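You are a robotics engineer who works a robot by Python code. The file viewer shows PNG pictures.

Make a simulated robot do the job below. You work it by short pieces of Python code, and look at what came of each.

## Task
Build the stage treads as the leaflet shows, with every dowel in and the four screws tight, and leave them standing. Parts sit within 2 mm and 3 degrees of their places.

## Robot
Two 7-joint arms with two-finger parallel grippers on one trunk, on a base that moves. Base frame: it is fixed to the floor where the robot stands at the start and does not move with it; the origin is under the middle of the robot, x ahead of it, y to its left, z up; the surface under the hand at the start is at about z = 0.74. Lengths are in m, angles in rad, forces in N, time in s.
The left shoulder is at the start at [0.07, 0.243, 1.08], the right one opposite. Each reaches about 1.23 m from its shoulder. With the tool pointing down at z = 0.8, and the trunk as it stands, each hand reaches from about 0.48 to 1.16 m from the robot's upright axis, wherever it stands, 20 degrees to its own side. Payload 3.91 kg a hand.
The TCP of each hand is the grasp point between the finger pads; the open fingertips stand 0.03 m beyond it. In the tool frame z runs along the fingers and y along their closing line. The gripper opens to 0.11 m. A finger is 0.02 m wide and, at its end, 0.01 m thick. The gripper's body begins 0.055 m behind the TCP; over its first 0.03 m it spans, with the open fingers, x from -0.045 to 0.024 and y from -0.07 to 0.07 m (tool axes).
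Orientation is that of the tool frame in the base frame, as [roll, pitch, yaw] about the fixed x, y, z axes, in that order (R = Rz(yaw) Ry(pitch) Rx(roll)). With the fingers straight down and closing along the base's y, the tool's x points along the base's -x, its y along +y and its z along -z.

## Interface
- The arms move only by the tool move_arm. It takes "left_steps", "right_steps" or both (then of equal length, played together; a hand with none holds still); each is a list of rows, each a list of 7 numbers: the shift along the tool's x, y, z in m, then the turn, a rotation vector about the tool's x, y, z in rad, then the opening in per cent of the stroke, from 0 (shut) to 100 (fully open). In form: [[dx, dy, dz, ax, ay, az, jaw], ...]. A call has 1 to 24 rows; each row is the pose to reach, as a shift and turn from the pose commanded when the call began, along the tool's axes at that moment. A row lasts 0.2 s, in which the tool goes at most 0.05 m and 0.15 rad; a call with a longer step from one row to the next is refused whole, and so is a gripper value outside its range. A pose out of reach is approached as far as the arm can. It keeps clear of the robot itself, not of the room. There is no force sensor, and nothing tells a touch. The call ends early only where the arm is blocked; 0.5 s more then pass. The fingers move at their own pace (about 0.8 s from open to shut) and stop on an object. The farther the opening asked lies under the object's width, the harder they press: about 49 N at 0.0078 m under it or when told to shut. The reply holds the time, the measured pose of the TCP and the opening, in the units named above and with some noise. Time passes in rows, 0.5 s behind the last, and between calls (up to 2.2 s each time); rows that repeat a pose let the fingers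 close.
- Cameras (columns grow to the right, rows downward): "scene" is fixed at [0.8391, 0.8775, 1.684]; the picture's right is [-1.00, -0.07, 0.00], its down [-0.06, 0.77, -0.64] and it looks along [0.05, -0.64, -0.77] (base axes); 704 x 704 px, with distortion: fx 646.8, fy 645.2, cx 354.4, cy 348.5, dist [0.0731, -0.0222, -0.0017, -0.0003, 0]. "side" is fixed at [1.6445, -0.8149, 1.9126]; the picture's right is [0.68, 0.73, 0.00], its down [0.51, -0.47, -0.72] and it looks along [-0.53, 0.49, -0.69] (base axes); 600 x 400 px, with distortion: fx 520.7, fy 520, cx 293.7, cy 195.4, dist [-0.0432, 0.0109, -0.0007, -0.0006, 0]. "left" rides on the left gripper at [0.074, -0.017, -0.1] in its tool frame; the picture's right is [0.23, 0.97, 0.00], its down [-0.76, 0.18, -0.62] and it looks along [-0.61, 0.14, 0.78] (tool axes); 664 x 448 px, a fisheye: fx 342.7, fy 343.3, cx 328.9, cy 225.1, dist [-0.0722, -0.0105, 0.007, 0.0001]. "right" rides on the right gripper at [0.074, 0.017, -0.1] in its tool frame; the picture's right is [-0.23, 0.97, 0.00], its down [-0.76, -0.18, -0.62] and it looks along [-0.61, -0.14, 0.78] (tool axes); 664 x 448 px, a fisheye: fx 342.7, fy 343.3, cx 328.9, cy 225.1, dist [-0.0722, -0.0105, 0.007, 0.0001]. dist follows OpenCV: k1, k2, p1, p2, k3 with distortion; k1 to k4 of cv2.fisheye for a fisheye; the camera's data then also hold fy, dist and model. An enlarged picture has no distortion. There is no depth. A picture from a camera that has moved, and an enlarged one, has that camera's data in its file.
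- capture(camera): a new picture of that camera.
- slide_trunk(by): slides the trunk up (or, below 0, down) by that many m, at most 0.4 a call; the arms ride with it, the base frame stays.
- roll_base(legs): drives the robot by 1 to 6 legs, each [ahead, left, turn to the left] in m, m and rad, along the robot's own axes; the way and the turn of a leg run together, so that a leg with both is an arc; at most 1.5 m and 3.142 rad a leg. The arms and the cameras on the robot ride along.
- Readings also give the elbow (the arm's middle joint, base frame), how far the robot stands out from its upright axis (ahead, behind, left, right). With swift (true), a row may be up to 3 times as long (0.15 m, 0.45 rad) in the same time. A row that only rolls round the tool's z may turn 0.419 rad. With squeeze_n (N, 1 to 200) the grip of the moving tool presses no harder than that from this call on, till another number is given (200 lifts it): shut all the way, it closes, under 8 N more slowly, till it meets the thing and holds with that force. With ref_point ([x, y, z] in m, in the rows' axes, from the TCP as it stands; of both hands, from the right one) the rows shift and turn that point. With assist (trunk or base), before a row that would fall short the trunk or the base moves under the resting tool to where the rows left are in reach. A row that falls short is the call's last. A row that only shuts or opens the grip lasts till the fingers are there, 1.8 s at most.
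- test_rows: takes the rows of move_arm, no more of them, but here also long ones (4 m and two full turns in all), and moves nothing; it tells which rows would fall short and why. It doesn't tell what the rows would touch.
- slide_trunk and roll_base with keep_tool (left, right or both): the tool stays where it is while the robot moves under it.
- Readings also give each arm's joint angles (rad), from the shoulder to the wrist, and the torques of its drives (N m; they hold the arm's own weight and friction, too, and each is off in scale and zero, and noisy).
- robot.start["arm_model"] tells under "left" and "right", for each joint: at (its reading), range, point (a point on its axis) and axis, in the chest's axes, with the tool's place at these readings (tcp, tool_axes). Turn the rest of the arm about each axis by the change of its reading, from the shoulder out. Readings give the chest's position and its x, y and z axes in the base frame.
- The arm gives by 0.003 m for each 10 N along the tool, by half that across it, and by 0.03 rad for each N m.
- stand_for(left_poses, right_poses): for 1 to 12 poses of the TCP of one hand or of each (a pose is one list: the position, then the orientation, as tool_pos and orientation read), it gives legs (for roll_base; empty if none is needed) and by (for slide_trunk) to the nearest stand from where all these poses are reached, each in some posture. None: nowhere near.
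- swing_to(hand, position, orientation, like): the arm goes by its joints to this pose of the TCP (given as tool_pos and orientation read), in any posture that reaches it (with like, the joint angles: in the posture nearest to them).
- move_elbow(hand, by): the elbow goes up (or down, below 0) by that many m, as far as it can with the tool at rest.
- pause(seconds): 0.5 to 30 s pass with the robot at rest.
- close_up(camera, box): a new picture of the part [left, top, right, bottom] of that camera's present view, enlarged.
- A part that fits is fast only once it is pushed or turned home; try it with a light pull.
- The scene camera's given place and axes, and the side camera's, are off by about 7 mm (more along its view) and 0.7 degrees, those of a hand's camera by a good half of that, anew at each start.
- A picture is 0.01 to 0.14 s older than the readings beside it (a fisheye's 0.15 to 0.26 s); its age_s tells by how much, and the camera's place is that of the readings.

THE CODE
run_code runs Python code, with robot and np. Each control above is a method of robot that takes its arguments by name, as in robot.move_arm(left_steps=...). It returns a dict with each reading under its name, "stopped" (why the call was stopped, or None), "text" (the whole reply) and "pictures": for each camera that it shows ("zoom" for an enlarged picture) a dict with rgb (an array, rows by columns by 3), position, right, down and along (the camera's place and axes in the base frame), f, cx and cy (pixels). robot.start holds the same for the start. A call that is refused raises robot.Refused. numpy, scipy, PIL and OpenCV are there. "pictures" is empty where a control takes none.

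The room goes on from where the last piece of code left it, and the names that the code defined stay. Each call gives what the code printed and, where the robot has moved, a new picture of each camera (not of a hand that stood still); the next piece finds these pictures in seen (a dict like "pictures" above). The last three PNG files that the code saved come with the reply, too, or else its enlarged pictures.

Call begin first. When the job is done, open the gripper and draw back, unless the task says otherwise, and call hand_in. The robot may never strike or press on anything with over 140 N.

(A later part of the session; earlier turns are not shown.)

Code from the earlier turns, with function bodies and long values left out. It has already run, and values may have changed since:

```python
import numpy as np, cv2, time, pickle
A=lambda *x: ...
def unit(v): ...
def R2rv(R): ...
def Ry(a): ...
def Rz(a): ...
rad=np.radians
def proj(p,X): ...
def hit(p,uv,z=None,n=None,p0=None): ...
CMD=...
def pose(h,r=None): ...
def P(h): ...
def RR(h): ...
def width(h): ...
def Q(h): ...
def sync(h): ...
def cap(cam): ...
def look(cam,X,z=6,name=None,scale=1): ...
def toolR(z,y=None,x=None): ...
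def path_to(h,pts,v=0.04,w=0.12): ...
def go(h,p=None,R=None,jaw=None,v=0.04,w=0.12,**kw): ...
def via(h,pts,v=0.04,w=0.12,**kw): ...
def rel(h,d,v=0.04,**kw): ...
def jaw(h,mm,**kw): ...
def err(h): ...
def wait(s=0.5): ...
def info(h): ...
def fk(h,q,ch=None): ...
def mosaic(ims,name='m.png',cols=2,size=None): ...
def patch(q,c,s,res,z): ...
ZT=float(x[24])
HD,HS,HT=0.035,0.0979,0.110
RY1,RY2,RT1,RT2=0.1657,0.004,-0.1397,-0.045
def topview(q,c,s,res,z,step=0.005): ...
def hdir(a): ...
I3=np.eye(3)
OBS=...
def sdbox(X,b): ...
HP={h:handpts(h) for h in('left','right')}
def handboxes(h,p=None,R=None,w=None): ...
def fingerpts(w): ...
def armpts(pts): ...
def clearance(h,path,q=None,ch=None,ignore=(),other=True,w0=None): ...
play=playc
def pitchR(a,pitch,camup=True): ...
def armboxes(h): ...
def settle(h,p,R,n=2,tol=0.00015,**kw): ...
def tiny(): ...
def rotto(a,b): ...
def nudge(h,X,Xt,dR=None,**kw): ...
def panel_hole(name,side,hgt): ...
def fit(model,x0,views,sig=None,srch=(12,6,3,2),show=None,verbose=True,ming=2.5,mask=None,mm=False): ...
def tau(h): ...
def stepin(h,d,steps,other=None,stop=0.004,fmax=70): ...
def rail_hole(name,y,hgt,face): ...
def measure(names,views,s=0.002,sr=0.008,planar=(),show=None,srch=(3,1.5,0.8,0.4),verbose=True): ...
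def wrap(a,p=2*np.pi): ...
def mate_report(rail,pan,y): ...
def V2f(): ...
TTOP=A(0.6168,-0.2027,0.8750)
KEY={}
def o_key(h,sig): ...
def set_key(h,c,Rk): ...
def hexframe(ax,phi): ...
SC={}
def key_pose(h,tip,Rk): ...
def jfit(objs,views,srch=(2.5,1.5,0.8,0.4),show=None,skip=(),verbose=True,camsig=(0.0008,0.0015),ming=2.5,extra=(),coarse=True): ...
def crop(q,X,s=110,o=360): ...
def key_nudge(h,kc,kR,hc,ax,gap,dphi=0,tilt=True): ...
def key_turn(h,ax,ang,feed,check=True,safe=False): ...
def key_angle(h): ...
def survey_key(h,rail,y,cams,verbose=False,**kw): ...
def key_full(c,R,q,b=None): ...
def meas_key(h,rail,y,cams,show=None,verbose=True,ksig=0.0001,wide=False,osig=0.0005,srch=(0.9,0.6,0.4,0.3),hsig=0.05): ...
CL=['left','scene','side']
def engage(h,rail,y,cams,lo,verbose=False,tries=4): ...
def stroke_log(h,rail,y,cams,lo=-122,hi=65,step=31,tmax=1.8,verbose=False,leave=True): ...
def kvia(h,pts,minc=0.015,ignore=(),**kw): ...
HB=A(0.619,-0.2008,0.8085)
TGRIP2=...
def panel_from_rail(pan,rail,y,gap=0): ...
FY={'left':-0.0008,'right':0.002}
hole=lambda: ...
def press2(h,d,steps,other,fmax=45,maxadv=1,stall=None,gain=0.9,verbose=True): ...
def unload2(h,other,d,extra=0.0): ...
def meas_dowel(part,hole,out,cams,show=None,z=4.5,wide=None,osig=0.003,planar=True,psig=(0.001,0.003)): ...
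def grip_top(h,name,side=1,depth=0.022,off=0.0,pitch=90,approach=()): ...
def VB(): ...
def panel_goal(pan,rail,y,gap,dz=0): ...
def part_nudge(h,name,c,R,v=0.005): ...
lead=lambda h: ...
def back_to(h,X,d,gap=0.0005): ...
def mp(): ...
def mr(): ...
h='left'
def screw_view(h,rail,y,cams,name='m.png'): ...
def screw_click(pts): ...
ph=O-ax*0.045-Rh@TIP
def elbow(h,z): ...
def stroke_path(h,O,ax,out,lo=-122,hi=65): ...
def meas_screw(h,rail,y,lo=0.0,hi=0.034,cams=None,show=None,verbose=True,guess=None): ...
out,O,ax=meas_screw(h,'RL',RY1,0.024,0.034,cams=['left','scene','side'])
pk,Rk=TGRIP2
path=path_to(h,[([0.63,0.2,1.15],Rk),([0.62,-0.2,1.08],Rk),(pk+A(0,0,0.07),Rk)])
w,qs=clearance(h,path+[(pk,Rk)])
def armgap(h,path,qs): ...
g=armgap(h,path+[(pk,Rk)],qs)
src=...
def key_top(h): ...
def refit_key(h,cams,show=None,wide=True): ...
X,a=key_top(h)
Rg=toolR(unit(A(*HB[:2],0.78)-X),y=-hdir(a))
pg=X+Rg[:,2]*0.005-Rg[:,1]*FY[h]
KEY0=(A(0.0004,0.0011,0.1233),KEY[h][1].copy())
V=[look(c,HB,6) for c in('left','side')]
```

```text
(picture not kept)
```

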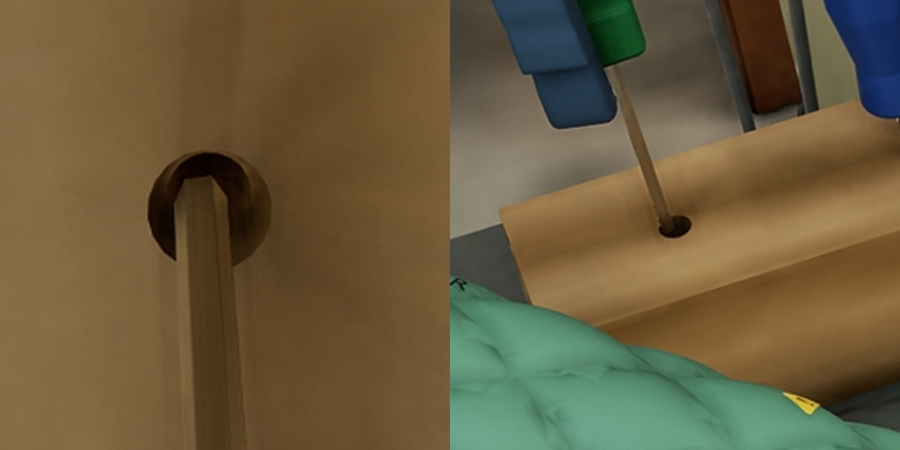

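```python
tiny()
p,R=pose(h); V=[look(c,p+R@(KEY[h][0]*(0.8 if c==h else 0.55)),4.5 if c==h else 6) for c in(h,'side')]; best=[]
for tx in(0,0.03,0.06):
  for rz in(-0.3,0.3):
    Rk_=Ry(tx)@Rz(rz)@rotto(KEY0[1][:,2],[0,0,1])@KEY0[1]; KEY[h]=(A(-0.001+tx*0.118,-0.0025,0.1235),Rk_)
    ok=o_key(h,[.002,.002,.001,.02,.02,.05]); ok['f']=key_full; (kc,kR),=jfit([ok],V,srch=(3,2,1.2,0.6,0.4),coarse=False,verbose=False); set_key(h,kc,kR); best.append((sum(a for a,b in fit.inl),KEY[h])); print(tx,rz,fit.inl,(KEY[h][0]*1000).round(1),KEY[h][1][:,2].round(3))
KEY[h]=max(best,key=lambda b:b[0])[1]; kc,kR=refit_key(h,[h,'side'],show='f.png'); print(kc-HB,kR[:,2])
```

```text
0 -0.3 [(53, 64), (32, 33)] [  2.8  -3.7 123.9] [ 0.034 -0.027  0.999]
0 0.3 [(18, 37), (24, 30)] [  2.4  -2.4 124. ] [0.022 0.005 1.   ]
0.03 -0.3 [(52, 64), (32, 33)] [  2.9  -3.7 123.7] [ 0.034 -0.027  0.999]
0.03 0.3 [(16, 32), (14, 22)] [  4.6  -3.8 124.1] [ 0.044 -0.009  0.999]
0.06 -0.3 [(54, 66), (22, 22)] [  4.9  -4.3 123.2] [ 0.056 -0.033  0.998]
0.06 0.3 [(20, 33), (14, 17)] [  5.3  -3.2 123.2] [ 0.056 -0.004  0.998]
inl [(54, 65), (17, 24)] | d [1.8, -0.5, -0.1, 8.0, 19.4, -0.8] [-0.0, -0.1, 0.1, -0.2, 0.0, -0.0] | sd [0.29, 0.1, 0.89] [0.8, 0.48, 0.8]
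inl [(55, 65), (20, 23)] | d [0.0, 0.0, -0.0, -0.8, 1.2, -0.2] [-0.0, -0.2, 0.0, -0.1, 0.0, -0.0] | sd [0.14, 0.07, 0.29] [0.8, 0.37, 0.79]
key [  4.7  -4.2 123.8] [ 0.054 -0.034  0.998]
[ 0.0017 -0.0061  0.0031] [ 0.0148  0.0134 -0.9998]
at 1280 s; pictures: t.png, f.png
```

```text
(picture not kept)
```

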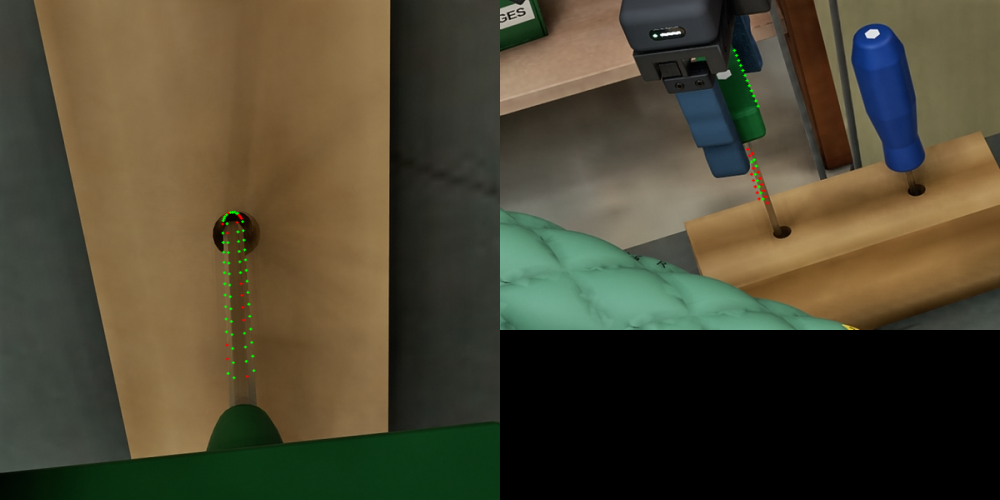

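```python
tiny()
KEY[h]=best[0][1]; p,R=pose(h); kc=p+R@KEY[h][0]; kR=R@KEY[h][1]; print(kc-HB,kR[:,2])
nudge(h,kc,kc+A(-0.0012,0.0025,0.001),rotto(kR[:,2],[0,0,-1]),v=0.005); d=(P(h)+RR(h)@KEY[h][0])[2]-(0.8709-0.1233+0.0005)
adv,lag=stepin(h,[0,0,-1],[0.004,0.004,0.005,0.01,0.015,0.015,d-0.053],stop=0.003)
if lag<0.003:
    jaw(h,105,safe=False); wait(0.5); go(h,pk+A(0,0,0.06),Rk,jaw=100,v=0.015,safe=False); sync(h); settle(h,pk+A(0,0,0.06),Rk,1)
    q=look(h,TTOP,2.2); q2=look('side',TTOP,6); mosaic([topview(q,TTOP,0.1,0.0002,0.8755),topview(q2,TTOP,0.1,0.0002,0.8755),topview(q,HB,0.1,0.0002,HB[2])],'m.png',3); print(TTOP)
```

```text
[ 0.0019 -0.004   0.0031] [ 0.0151  0.0353 -0.9993]
cmd:adv 4.0:2.2(2N) 8.0:6.8(2N) 13.0:9.6(1N) lateral [-0.6 -0.6  0. ]
at 1282 s; pictures: scene, left, side, t.png
```

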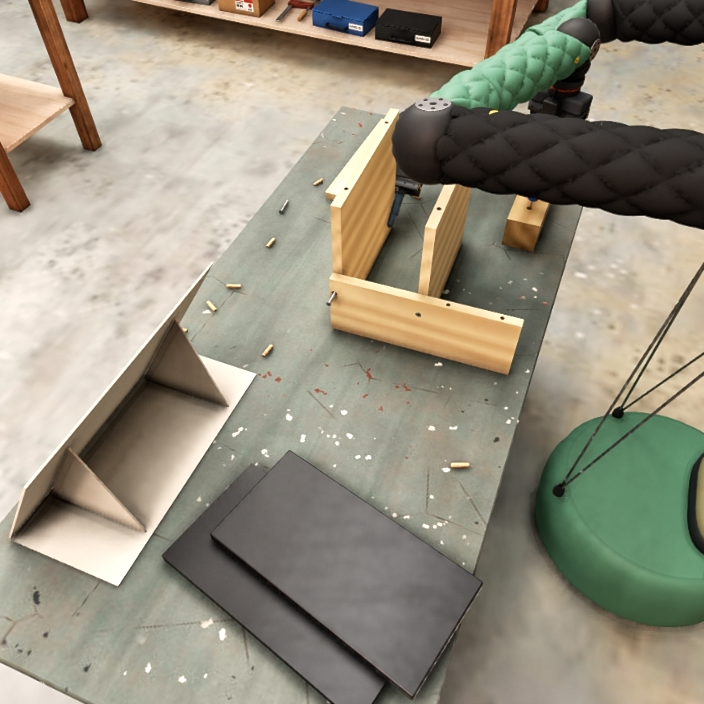

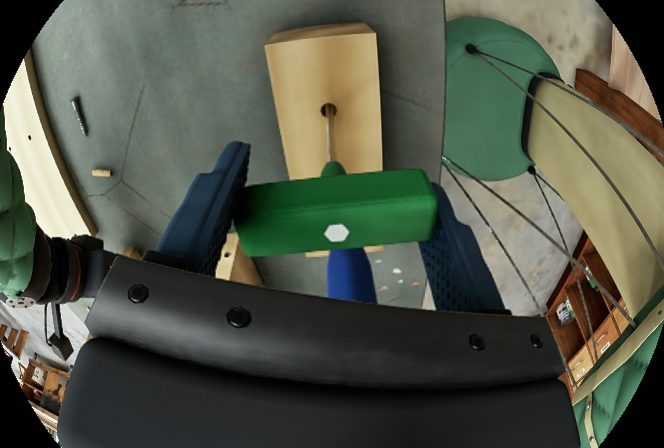

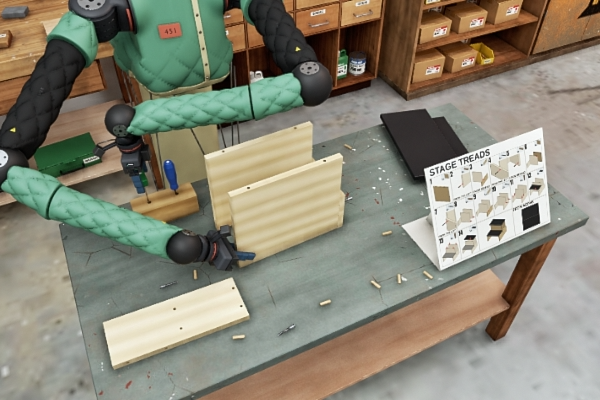

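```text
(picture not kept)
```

```python
tiny()
d=(P(h)+RR(h)@KEY[h][0])[2]-(0.8709-0.1233+0.0005); print(d)
adv,lag=stepin(h,[0,0,-1],[0.005,0.01,0.015,0.015,d-0.045],stop=0.005,fmax=10)
if adv>d-0.005:
    jaw(h,105,safe=False); wait(0.5); rel(h,[0,0,0.05],v=0.015,safe=False); go(h,pk+A(0,0,0.06),Rk,jaw=100,v=0.015,safe=False); sync(h); settle(h,pk+A(0,0,0.06),Rk,1)
    q=look(h,TTOP,2.2); q2=look('side',TTOP,6); mosaic([topview(q,TTOP,0.1,0.0002,0.8755),topview(q2,TTOP,0.1,0.0002,0.8755),topview(q,HB,0.1,0.0002,HB[2])],'m.png',3); print(TTOP)
```

```text
0.05396872013397447
cmd:adv 5.0:6.4(1N) 15.0:14.8(2N) 30.0:32.0(1N) 45.0:48.2(0N) 54.0:54.6(3N) lateral [-1.4  0.6  0. ]
[ 0.6168 -0.2027  0.875 ]
at 1289 s; pictures: scene, left, side, t.png, m.png
```

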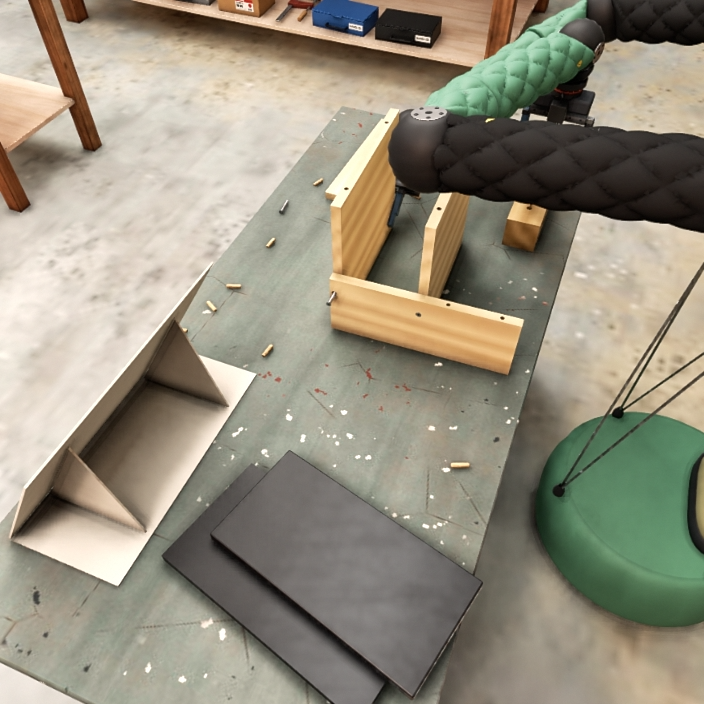

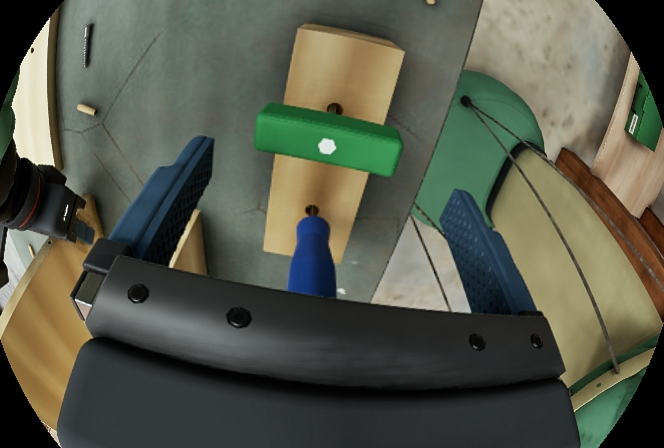

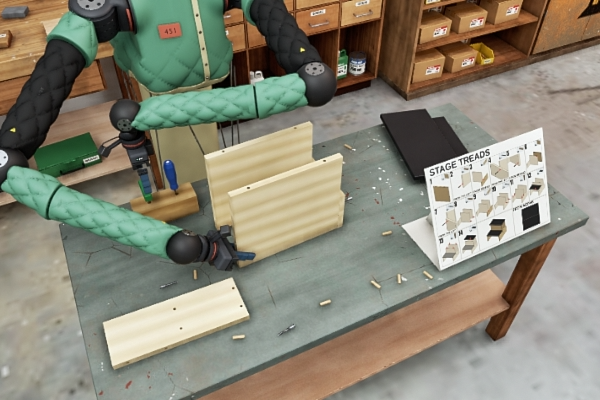

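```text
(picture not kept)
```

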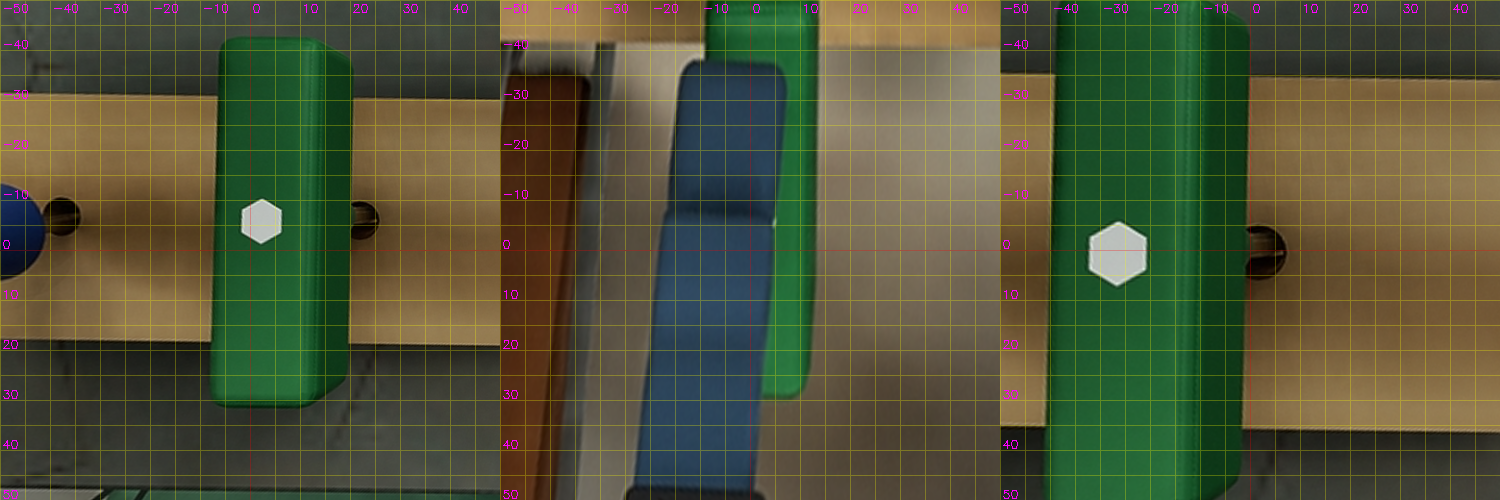

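```python
tiny()
Rg=Rz(0.012)@Rk; pg=A(0.6205,-0.2045,0.8705)
settle(h,pg+A(0,0,0.06),Rg,1); go(h,CMD[h][0]-A(0,0,0.06),v=0.015,safe=False); settle(h,pg,Rg,2,tol=0.0005)
jaw(h,0,safe=False,squeeze_n=200); print(width(h)); sync(h)
stepin(h,[0,0,1],[0.01,0.02,0.02,0.025],stop=0.006,fmax=15); rel(h,[0,0,0.04],safe=False)
KEY[h]=(A(0.001,FY[h],0.1234),I3.copy()); refit_key(h,[h,'side'],show='f.png'); print(KEY[h][1])
```

```text
0.0754
cmd:adv 10.0:9.4(4N) 30.0:30.6(3N) 50.0:50.6(1N) 75.0:76.8(4N) lateral [0.9 3.  0. ]
inl [(51, 66), (27, 29)] | d [-4.3, 2.7, -0.6, -18.0, -18.1, -2.0] [-0.0, -0.3, -0.0, 0.0, 0.0, 0.0] | sd [0.27, 0.1, 0.75] [0.71, 0.34, 0.68]
inl [(60, 64), (27, 29)] | d [-0.0, 0.0, -0.0, -0.5, -1.1, 1.3] [0.0, -0.2, -0.0, -0.0, -0.0, -0.0] | sd [0.14, 0.07, 0.29] [0.66, 0.26, 0.62]
key [ -3.3   1.9 122.8] [-0.019  0.019  1.   ]
[[ 0.9998  0.0008 -0.0192]
 [-0.0005  0.9998  0.0185]
 [ 0.0192 -0.0185  0.9996]]
at 1297 s; pictures: scene, left, side, t.png, f.png
```

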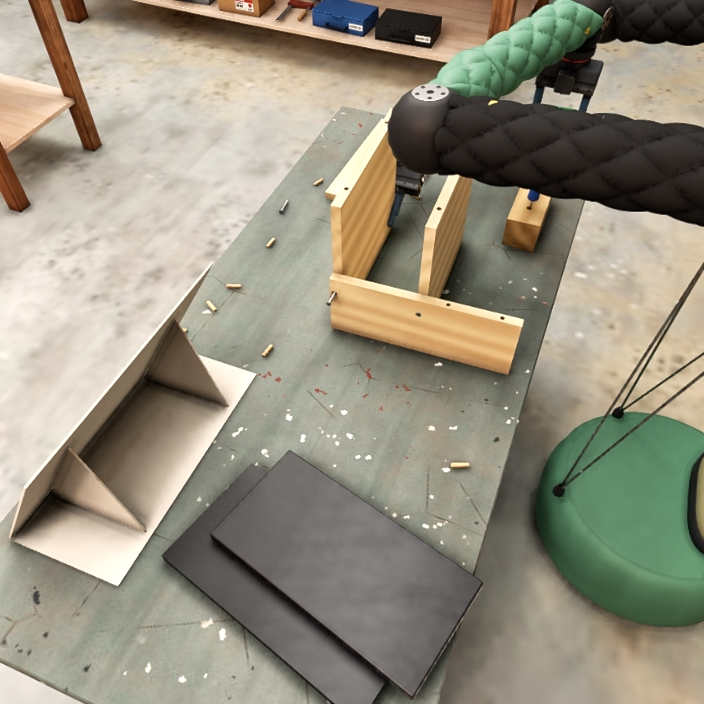

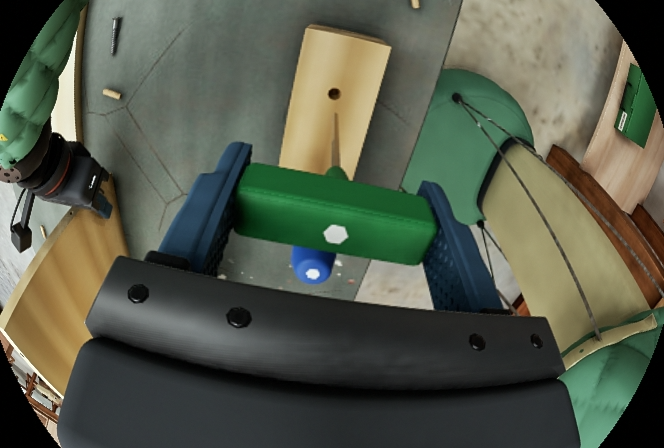

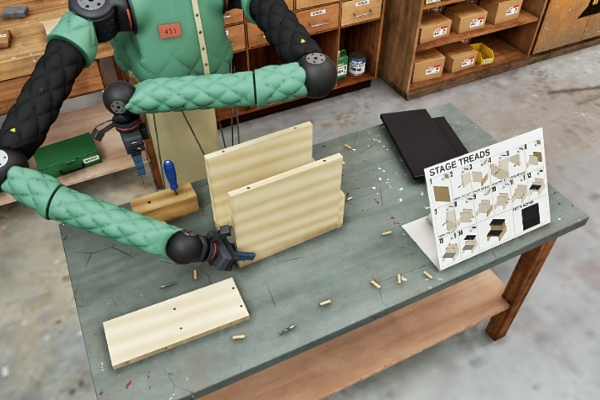

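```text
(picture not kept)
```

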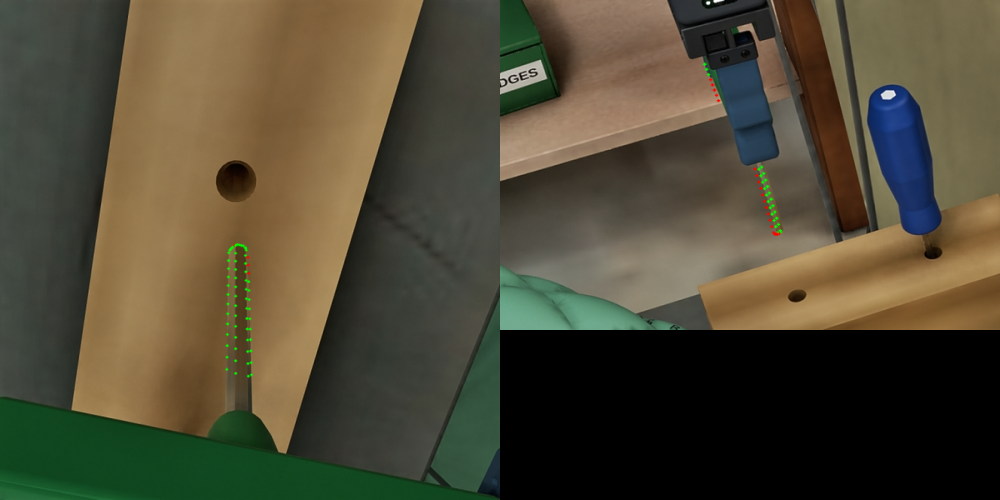

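```python
tiny()
O,ax=rail_hole('RL',RY1,HS,1); p,R=key_pose(h,O-ax*(SC['out']+0.015),hexframe(ax,30))
kvia(h,[([0.62,-0.2,1.14],None),([0.63,0.0,1.19],None),([0.65,0.25,1.19],None),([0.72,0.45,1.19],pitchR(-np.pi/2,60)),([0.85,0.50,1.0],pitchR(-np.pi/2,10)),(p-ax*0.02+A(0,0,0.04),R)]); info(h)
elbow(h,1.04); kvia(h,[(p,R)]); settle(h,p,R,1); refit_key(h,CL)
kc,kR,hc,ax,dphi=survey_key(h,'RL',RY1,CL,True,show='f.png',osig=0.001,wide=True)
w,qs=clearance(h,stroke_path(h,O,ax,0.035)[::-1]); print({k:v for k,v in w.items() if v[0]<0.04},qs[0].round(2),qs[-1].round(2))
```

```text
left p [0.894  0.4886 0.8726] z [ 0.049 -0.998  0.024] x [-0.001  0.024  1.   ] w 75.4 err [ 0.  -1.2 -5.2] [-3.  0.  0.] q [ 0.8   1.1  -1.16  1.41 -0.15  1.26 -1.94] elb [0.42 0.78 1.05]
left p [0.894  0.4886 0.8726] z [ 0.049 -0.998  0.024] x [-0.001  0.024  1.   ] w 75.4 err [0. 0. 0.] [0. 0. 0.] q [ 0.8   1.1  -1.16  1.41 -0.15  1.26 -1.94] elb [0.42 0.78 1.05]
inl [(59, 66), (88, 100), (89, 110)] | d [0.3, 0.1, -0.5, -4.7, 0.1, -12.0] [-0.7, 0.5, -0.6, 0.2, 0.1, -0.5] | sd [0.22, 0.08, 0.6] [0.14, 0.6, 0.29]
inl [(64, 65), (82, 100), (88, 111)] | d [0.0, -0.0, -0.0, 1.1, -1.9, -0.0] [-0.6, 0.4, -0.9, 0.4, 0.0, -0.6] | sd [0.13, 0.06, 0.28] [0.13, 0.29, 0.24]
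key [ -3.    2.  122.2] [-0.021  0.022  1.   ]
  tip-head [-0.88 15.99 -1.31] out 29.47 phi 48(20) dphi -19 [(226, 234), (174, 200), (168, 197), (306, 329)]
{('hand', 'table'): (0.0188, 7), ('hand', 'leaflet'): (0.0262, 5), ('arm', 'T1'): (0.0124, 1), ('hand', 'T1'): (0.0129, 0), ('arm', 'T2'): (0.0276, 0), ('hand', 'T2'): (0.0278, 0), ('hand', 'leafbase'): (0.0149, 6)} [ 0.56  0.96 -0.8   1.37 -0.39  1.31 -2.95] [ 1.01  1.08 -1.5   1.4  -0.04  1.2   0.06]
at 1307 s; pictures: scene, left, side, t.png, f.png
```

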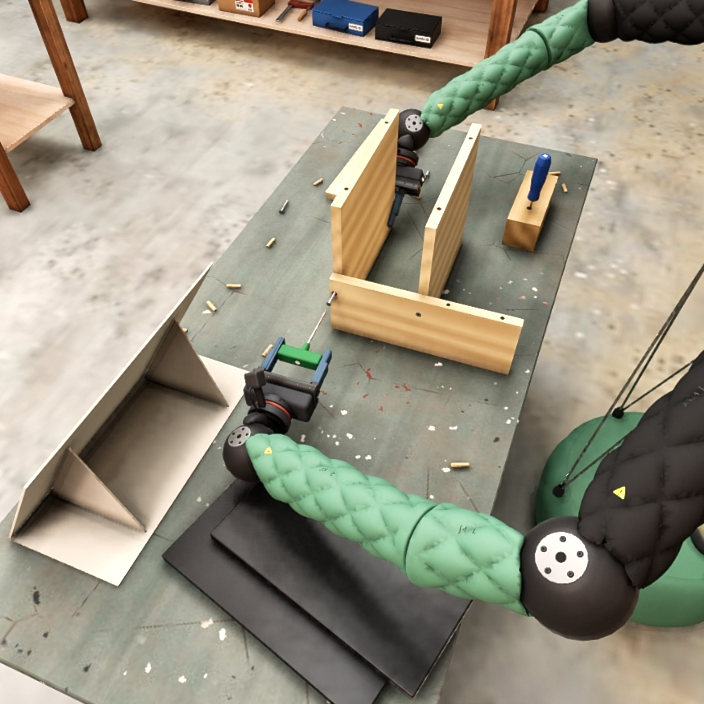

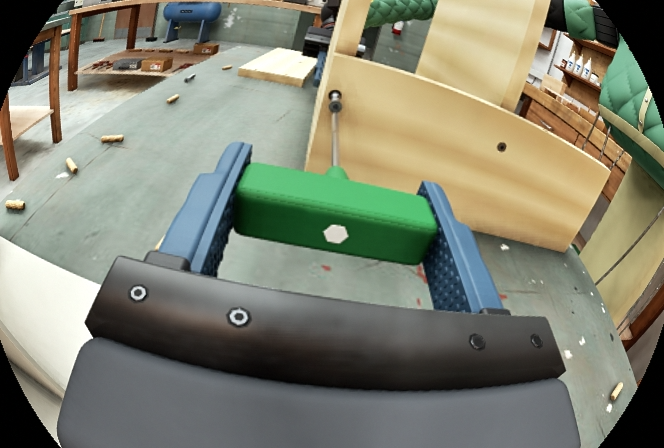

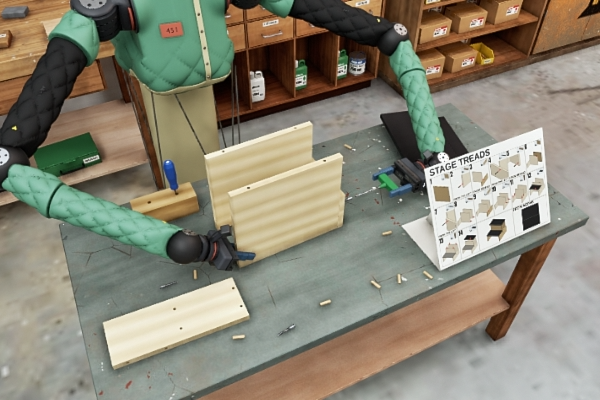

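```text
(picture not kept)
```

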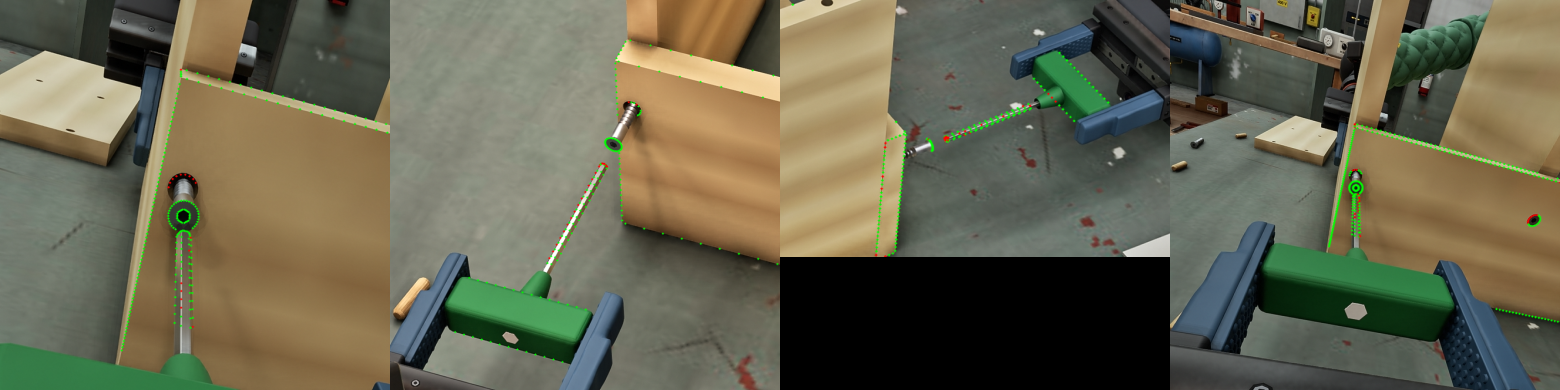

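```python
tiny()
elbow(h,1.0); key_turn(h,ax,rad(-122-key_angle(h)),0); kc,kR,hc,ax,dphi=survey_key(h,'RL',RY1,CL,True); key_nudge(h,kc,kR,hc,ax,0.007,0)
t0=time.time()
for i in range(2): ax,done,tq=stroke_log(h,'RL',RY1,CL,step=200,hi=63,verbose=(i==0))
print(time.time()-t0); info(h); kc,kR,hc,ax,dphi=survey_key(h,'RL',RY1,CL,True)
```

```text
left p [0.8939 0.4695 0.8363] z [ 0.047 -0.999  0.022] x [0.001 0.022 1.   ] w 75.4 err [0. 0. 0.] [0. 0. 0.] q [ 0.67  1.03 -1.    1.38 -0.26  1.26 -1.9 ] elb [0.41 0.76 1.  ]
  tip-head [-0.84 17.45 -3.07] out 29.16 phi 46(20) dphi -18 [(115, 164), (179, 200), (161, 196)]
  tip-head [0.71 6.09 1.73] out 29.50 phi 48(17) dphi -20 [(231, 236), (189, 194), (152, 190)]
  tip-head [0.83 5.94 0.93] out 29.49 phi 50(13) dphi -2 [(123, 141), (183, 194), (155, 194)]
  engage 0 [-0.78 -1.73 -0.2 ] [(101, 137), (139, 156), (156, 182)]
  tip-head [-0.61  6.46 -0.34] out 29.40 phi 46(15) dphi 5 [(241, 244), (183, 192), (153, 194)]
  tip-head [-0.63  5.79  1.17] out 29.53 phi 46(16) dphi -1 [(141, 165), (178, 189), (162, 193)]
  engage 1 [ 0.26 -2.07 -0.05] [(132, 166), (171, 179), (146, 180)]
out 29.40 dep 2.1 from -104 | 167:-0.27/-2
out 27.96 dep 2.4 from -124 | 187:-0.50/-10
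211.87400150299072
left p [0.8968 0.4585 0.838 ] z [ 0.037 -0.999 -0.025] x [ 0.851  0.044 -0.524] w 75.4 err [2.3 1.3 0.6] [ 5. -1. -4.] q [ 0.96  1.08 -1.41  1.4  -0.08  1.21  0.09] elb [0.45 0.77 1.07]
  tip-head [0.39 7.6  0.18] out 26.49 phi 32(14) dphi -4 [(118, 130), (184, 197), (163, 196)]
at 1357 s; pictures: scene, left, side, t.png
```

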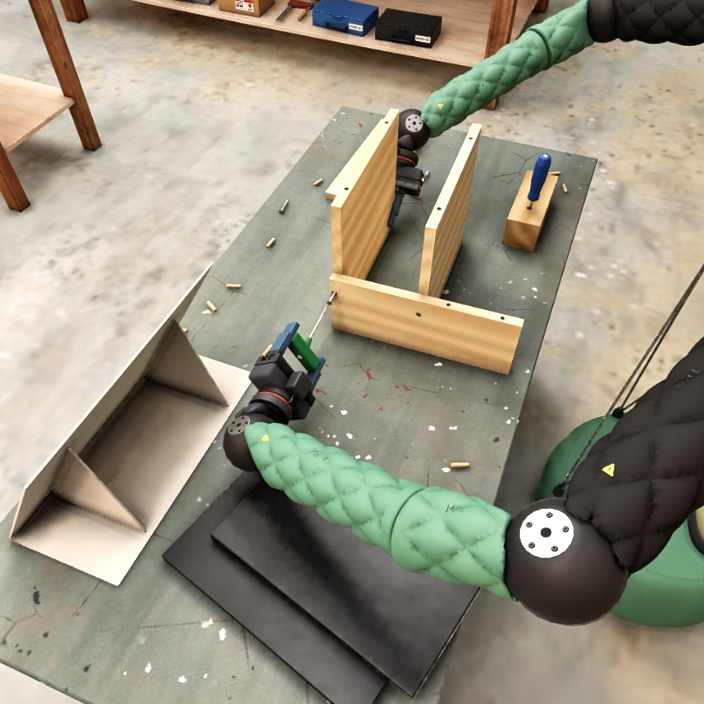

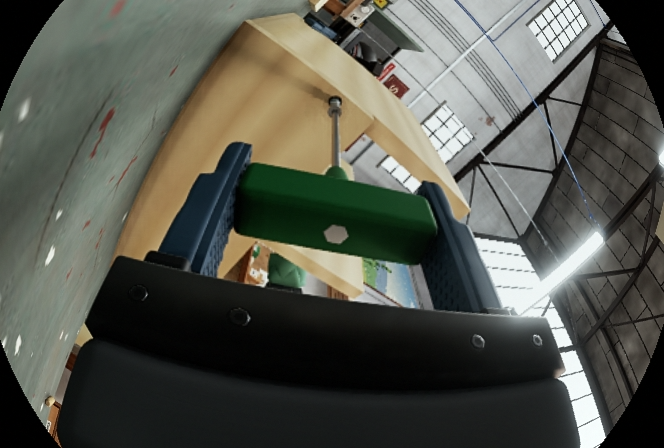

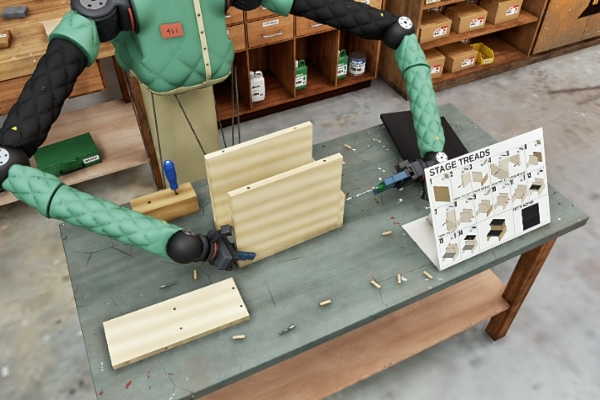

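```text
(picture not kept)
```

```python
tiny(); t0=time.time()
for i in range(6): ax,done,tq=stroke_log(h,'RL',RY1,CL,step=200,hi=63)
print(time.time()-t0); info(h); info('right'); measure(['P1','RL'],VB(),s=0.002,sr=0.004,planar=['RL'],verbose=False); mate_report('RL','P1',RY1)
```

```text
out 26.48 dep 2.4 from -118 | 181:-0.46/-5
out 24.98 dep 2.3 from -124 | 187:-0.21/-7
out 23.32 dep 2.4 from -122 | 185:-0.46/-6
out 21.92 dep 2.0 from -58 | 121:-0.13/-13
out 20.98 dep 2.1 from -58 | 121:-0.40/-15
out 19.96 dep 2.4 from -112 | 175:-0.55/-10
431.59277987480164
left p [0.8979 0.4474 0.8375] z [ 0.041 -0.999 -0.026] x [ 0.852  0.049 -0.521] w 75.4 err [2.  1.4 0.2] [ 6. -2.  0.] q [ 0.93  1.07 -1.38  1.41 -0.1   1.18  0.1 ] elb [0.45 0.77 1.06]
right p [ 0.9082 -0.0187  0.7905] z [-0.02   0.817 -0.577] x [-0.018  0.577  0.817] w 18.1 err [-1.8  0.6 -0.4] [-1. -1. -3.] q [ 1.15  0.77 -1.58  1.62 -0.96  0.7  -1.27] elb [ 0.58 -0.52  1.06]
RL P1 rail-panel dowel [-0.06  0.11 -0.23] screw [ 0.11  0.15 -0.23] yaw -0.2 z [-0.1 -0.2 -0.1 -0.2] [0.4 0.3 0.1 0. ]
at 1469 s; pictures: scene, left, side, t.png
```

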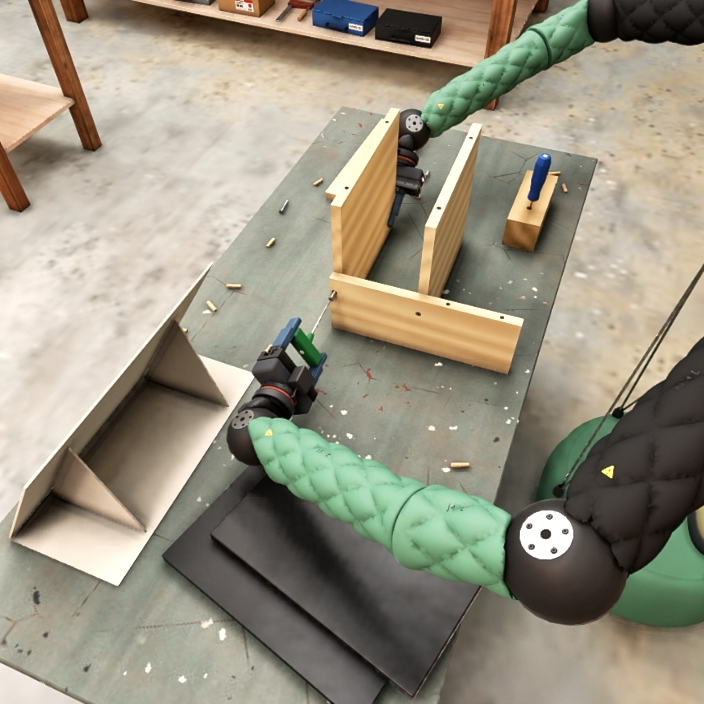

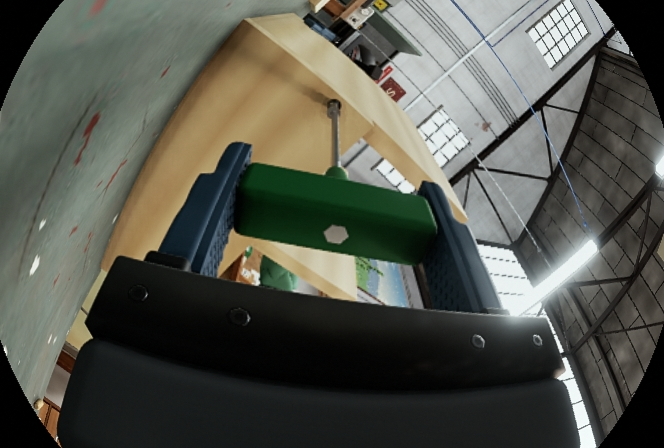

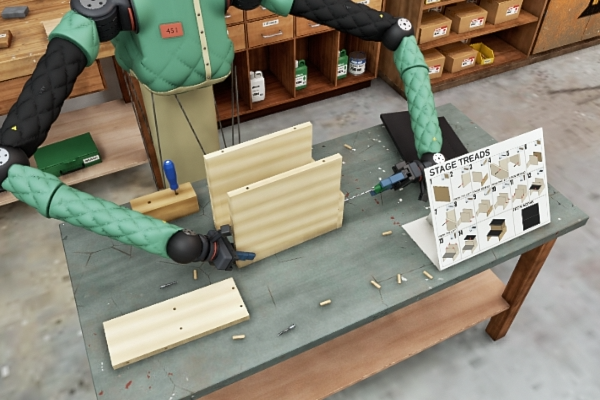

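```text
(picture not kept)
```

```python
tiny(); t0=time.time()
for i in range(7): ax,done,tq=stroke_log(h,'RL',RY1,CL,step=200,hi=66)
print(time.time()-t0,SC); info(h); info('right'); measure(['P1','RL'],VB(),s=0.002,sr=0.004,planar=['RL'],verbose=False); mate_report('RL','P1',RY1)
```

```text
out 18.72 dep 2.4 from -124 | 190:-0.33/-13
out 17.27 dep 2.5 from -122 | 188:-0.47/-13
out 15.55 dep 2.4 from -124 | 190:-0.51/-20
out 14.08 dep 2.5 from -122 | 188:-0.49/-21
out 12.45 dep 2.5 from -120 | 186:-0.56/-23
out 11.26 dep 2.5 from -116 | 182:-0.79/-20
out 9.59 dep 2.5 from -122 | 188:-1.26/-26
386.92503786087036 {'out': np.float64(0.00808711235144988), 'phi': np.float64(29.0)}
left p [0.8979 0.4354 0.836 ] z [ 0.037 -0.999 -0.027] x [ 0.85   0.045 -0.525] w 75.4 err [ 0.9  1.3 -1.3] [ 4.  0. -0.] q [ 0.9   1.06 -1.34  1.42 -0.13  1.17  0.13] elb [0.45 0.76 1.05]
right p [ 0.9095 -0.0196  0.7906] z [-0.02   0.814 -0.58 ] x [-0.016  0.58   0.815] w 17.7 err [-0.4 -0.2 -0.3] [-5. -0. -4.] q [ 1.15  0.77 -1.58  1.62 -0.96  0.7  -1.27] elb [ 0.58 -0.53  1.06]
RL P1 rail-panel dowel [ 0.01 -0.02 -0.25] screw [ 0.11  0.03 -0.25] yaw -0.8 z [-0.1 -0.2 -0.1 -0.2] [0.2 0.2 0.1 0. ]
at 1599 s; pictures: scene, left, side, t.png
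```

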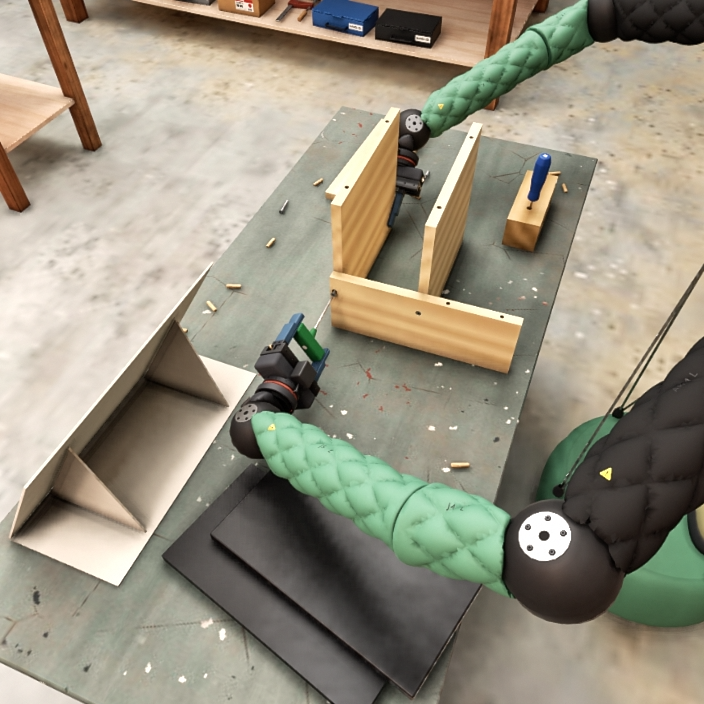

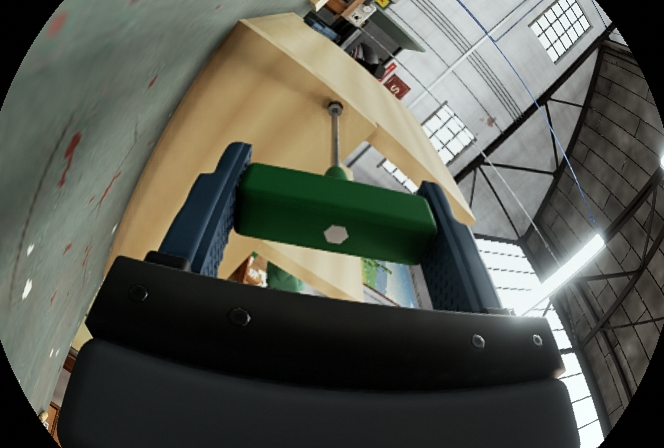

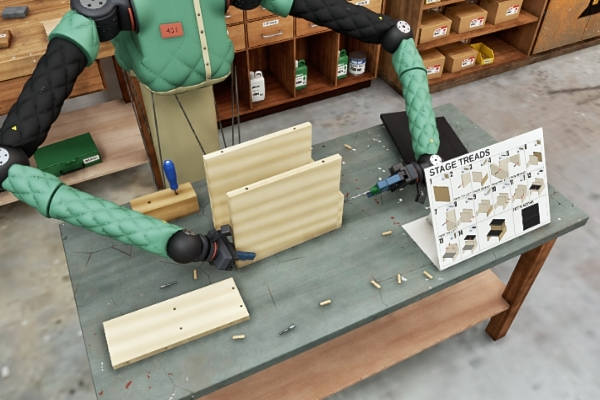

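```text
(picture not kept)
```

```python
tiny(); t0=time.time()
src='''
def finish(h,rail,y,cams,lo=-122,hi=66,wmax=88,n=3):
    for k in range(n):
        ax,dep,th,out0=engage(h,rail,y,cams,lo); t0=tau(h); w0=0; rel(h,ax*0.001,safe=False); done=0; log=[]; w=0
        while done<hi-th-0.5:
            left=out0-0.003*max(done-7,0)/360
            a=3 if w<-50 else (7.8 if left<0.0008 else 23); a=min(a,hi-th-done)
            key_turn(h,ax,rad(a),0.003*a/360,check=False); done+=a; w=err(h)[1]@ax; log.append('%.0f:%.1f/%.0f'%(done,(tau(h)-t0)[6],w))
            if w<-wmax: break
        print('out %.2f from %.0f |'%(out0*1000,th),' '.join(log)); tight=w<-wmax
        for i in range(8):
            if err(h)[1]@ax>-14: break
            key_turn(h,ax,rad(-1.5) if err(h)[1]@ax>-40 else rad(-2.5),0,check=False)
        key_turn(h,ax,rad(-1.5),0,check=False); SC['out']=out0-0.003*(done-8)/360; SC['phi']=(key_angle(h)+29)%60
        rel(h,-ax*0.0125,v=0.006,safe=False)
        if tight: return True
        key_turn(h,ax,rad(lo-key_angle(h)),0)
    return False
'''
exec(src); open('/workdir/runs/start0/lib3.py','a').write(src)
while SC['out']>0.0026: ax,done,tq=stroke_log(h,'RL',RY1,CL,step=200,hi=66)
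print(finish(h,'RL',RY1,CL)); print(time.time()-t0)
kc,kR,hc,ax,dphi=survey_key(h,'RL',RY1,CL,True); mosaic([crop(q,hc,100,500) for q in meas_key.V[:2]],'m.png',2)
```

```text
out 8.26 dep 2.4 from -120 | 186:-0.98/-27
out 6.65 dep 2.4 from -118 | 184:-0.72/-28
out 5.13 dep 2.4 from -123 | 189:-1.50/-26
out 3.56 dep 2.6 from -122 | 188:-0.89/-31
out 2.01 from -122 | 23:-0.8/-27 46:-0.7/-29 69:-0.9/-30 92:-0.7/-31 115:-1.1/-30 138:-0.9/-32 161:-1.0/-32 169:-1.1/-35 177:-0.8/-32 184:-0.8/-31 188:-1.1/-31
out 0.51 from -120 | 8:-1.4/-29 16:-0.8/-29 23:-1.2/-31 31:-1.2/-37 39:-1.2/-32 47:-1.1/-30 55:-1.3/-29 62:-1.3/-35 70:-1.4/-27 78:-1.2/-36 86:-0.9/-30 94:-1.1/-32 101:-1.3/-35 109:-1.9/-51 112:-2.1/-51 115:-2.4/-58 118:-2.5/-67 121:-1.8/-69 124:-3.1/-75 127:-2.8/-80 130:-3.3/-86 133:-2.7/-87 136:-3.5/-99
True
331.74786710739136
  tip-head [-0.65  7.22 -2.73] out -0.69 phi 22(12) dphi 16 [(153, 164), (160, 207), (140, 175)]
at 1719 s; pictures: scene, left, side, t.png, m.png
```

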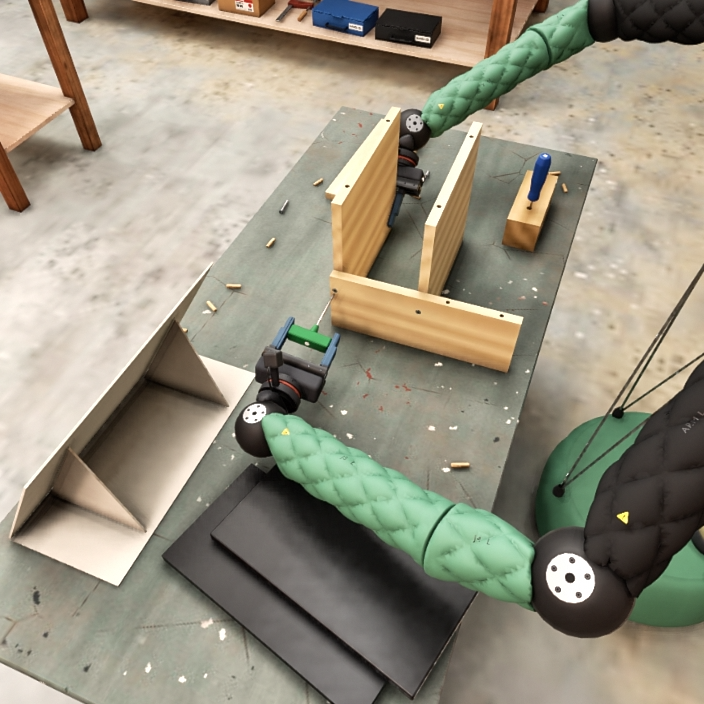

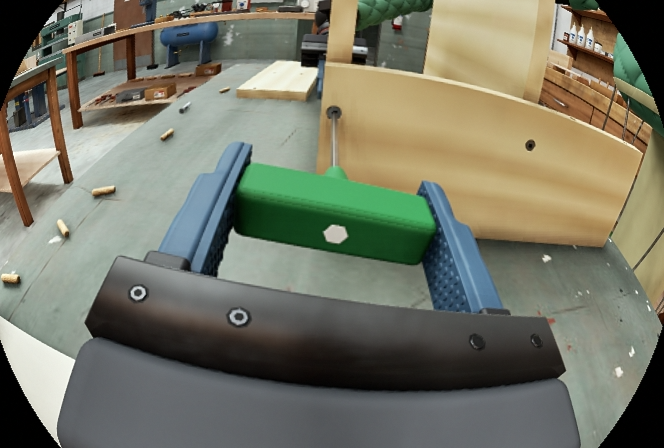

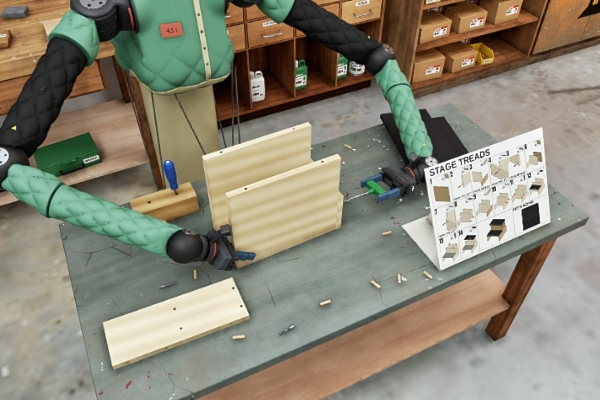

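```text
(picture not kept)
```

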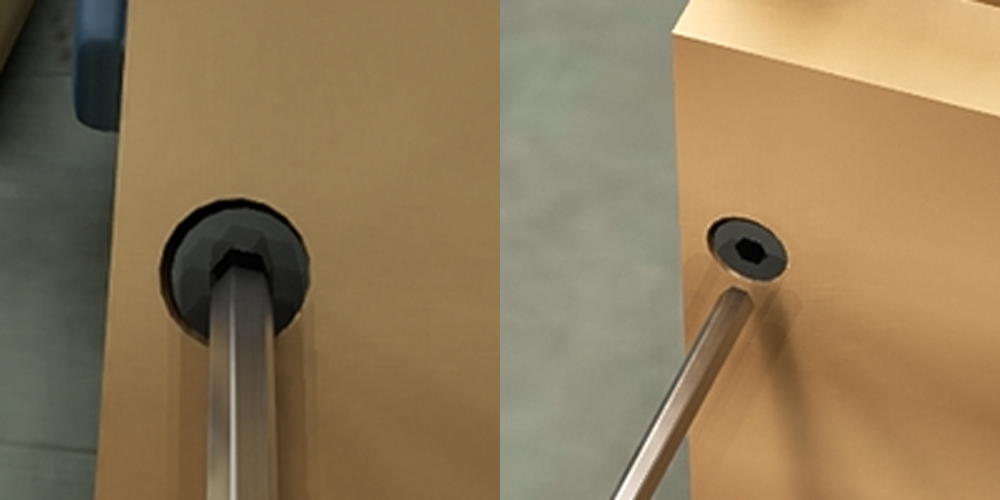

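```python
tiny()
rel(h,-ax*0.03,v=0.015,safe=False); key_turn(h,ax,rad(-key_angle(h)),0)
panel_from_rail('P2','RL',RY2); measure(['P1','P2','RL'],V2f(),s=0.002,sr=0.006,planar=['RL'],srch=(5,3,1.5,0.8,0.4)); mate_report('RL','P1',RY1); mate_report('RL','P2',RY2); print(panel_hole('P1',-1,HD)[0]-panel_hole('P2',-1,HD)[0])
Rkd=rotto(TGRIP2[1]@KEY[h][1][:,2],[0,0,-1])@TGRIP2[1]; pd=HB+A(0,0,0.035)-Rkd@KEY[h][0]
kvia(h,[([0.85,0.50,1.0],pitchR(-np.pi/2,10)),([0.72,0.45,1.19],pitchR(-np.pi/2,60)),([0.65,0.25,1.19],Rkd),([0.62,-0.2,1.14],Rkd),(pd,Rkd)]); sync(h); settle(h,pd,Rkd,1); info(h)
kc,kR=refit_key(h,[h,'side']); nudge(h,kc,HB+A(0,0,0.006),rotto(kR[:,2],[0,0,-1]),v=0.015)
V=[look(c,HB,6) for c in('left','side')]; mosaic([crop(q,HB,150,450) for q in V],'m.png',2); print(P(h)+RR(h)@KEY[h][0]-HB)
q=cap('side'); print([hit(q,uv,ZT).round(3) for uv in((440,270),(551,230),(403,226))],[hit(q,(424,170),n=A(0,1,0),p0=A(0,0.457,0)).round(3),hit(q,(541,128),n=A(0,1,0),p0=A(0,0.878,0)).round(3)])
```

```text
inl [(463, 465), (399, 421)] | d [0.5, -2.8, 0.0, -0.6, -2.7, -2.1] [0.1, -0.4, 0.1, 1.1, -3.6, -2.1] [0.8, -0.4, 0.0, 0.0, 0.0, -2.8] | sd [0.11, 0.16, 0.13] [0.08, 0.11, 0.12] [0.07, 0.08, 0.01]
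RL P1 rail-panel dowel [ 0.04 -0.06 -0.16] screw [ 0.31 -0.04 -0.16] yaw -1.4 z [-0.1 -0.2 -0.1 -0.2] [ 0.4  0.3 -0.  -0.1]
RL P2 rail-panel dowel [-0.06 -0.2  -0.22] screw [ 0.17 -0.13 -0.22] yaw -0.7 z [-0.1 -0.2 -0.1 -0.2] [0.3 0.2 0.1 0. ]
[0.1618 0.0033 0.0001]
left p [ 0.617  -0.2012  0.9653] z [ 0.022 -0.018 -1.   ] x [-0.037 -0.999  0.017] w 75.4 err [-1.  -0.4 -0.4] [ 7. -3.  1.] q [ 1.48  0.03 -1.62  1.95 -1.72  1.55  0.33] elb [0.74 0.28 1.17]
inl [(44, 63), (35, 38)] | d [-1.5, 0.4, 0.7, 5.6, 9.5, 1.0] [0.5, 0.2, -0.6, -0.0, -0.2, 0.0] | sd [0.32, 0.12, 0.73] [0.69, 0.35, 0.66]
inl [(48, 59), (35, 38)] | d [0.0, -0.0, 0.1, 0.3, 0.4, 0.9] [0.5, 0.3, -0.5, 0.0, -0.2, 0.0] | sd [0.37, 0.13, 0.29] [0.63, 0.4, 0.58]
key [ -4.4   1.7 122.9] [-0.014  0.014  1.   ]
[ 0.     -0.0004  0.0048]
[array([1.179, 0.463, 0.739]), array([1.211, 0.861, 0.739]), array([0.993, 0.467, 0.739])] [array([1.037, 0.457, 1.005]), array([1.038, 0.878, 1.002])]
at 1732 s; pictures: scene, left, side, t.png, m.png
```

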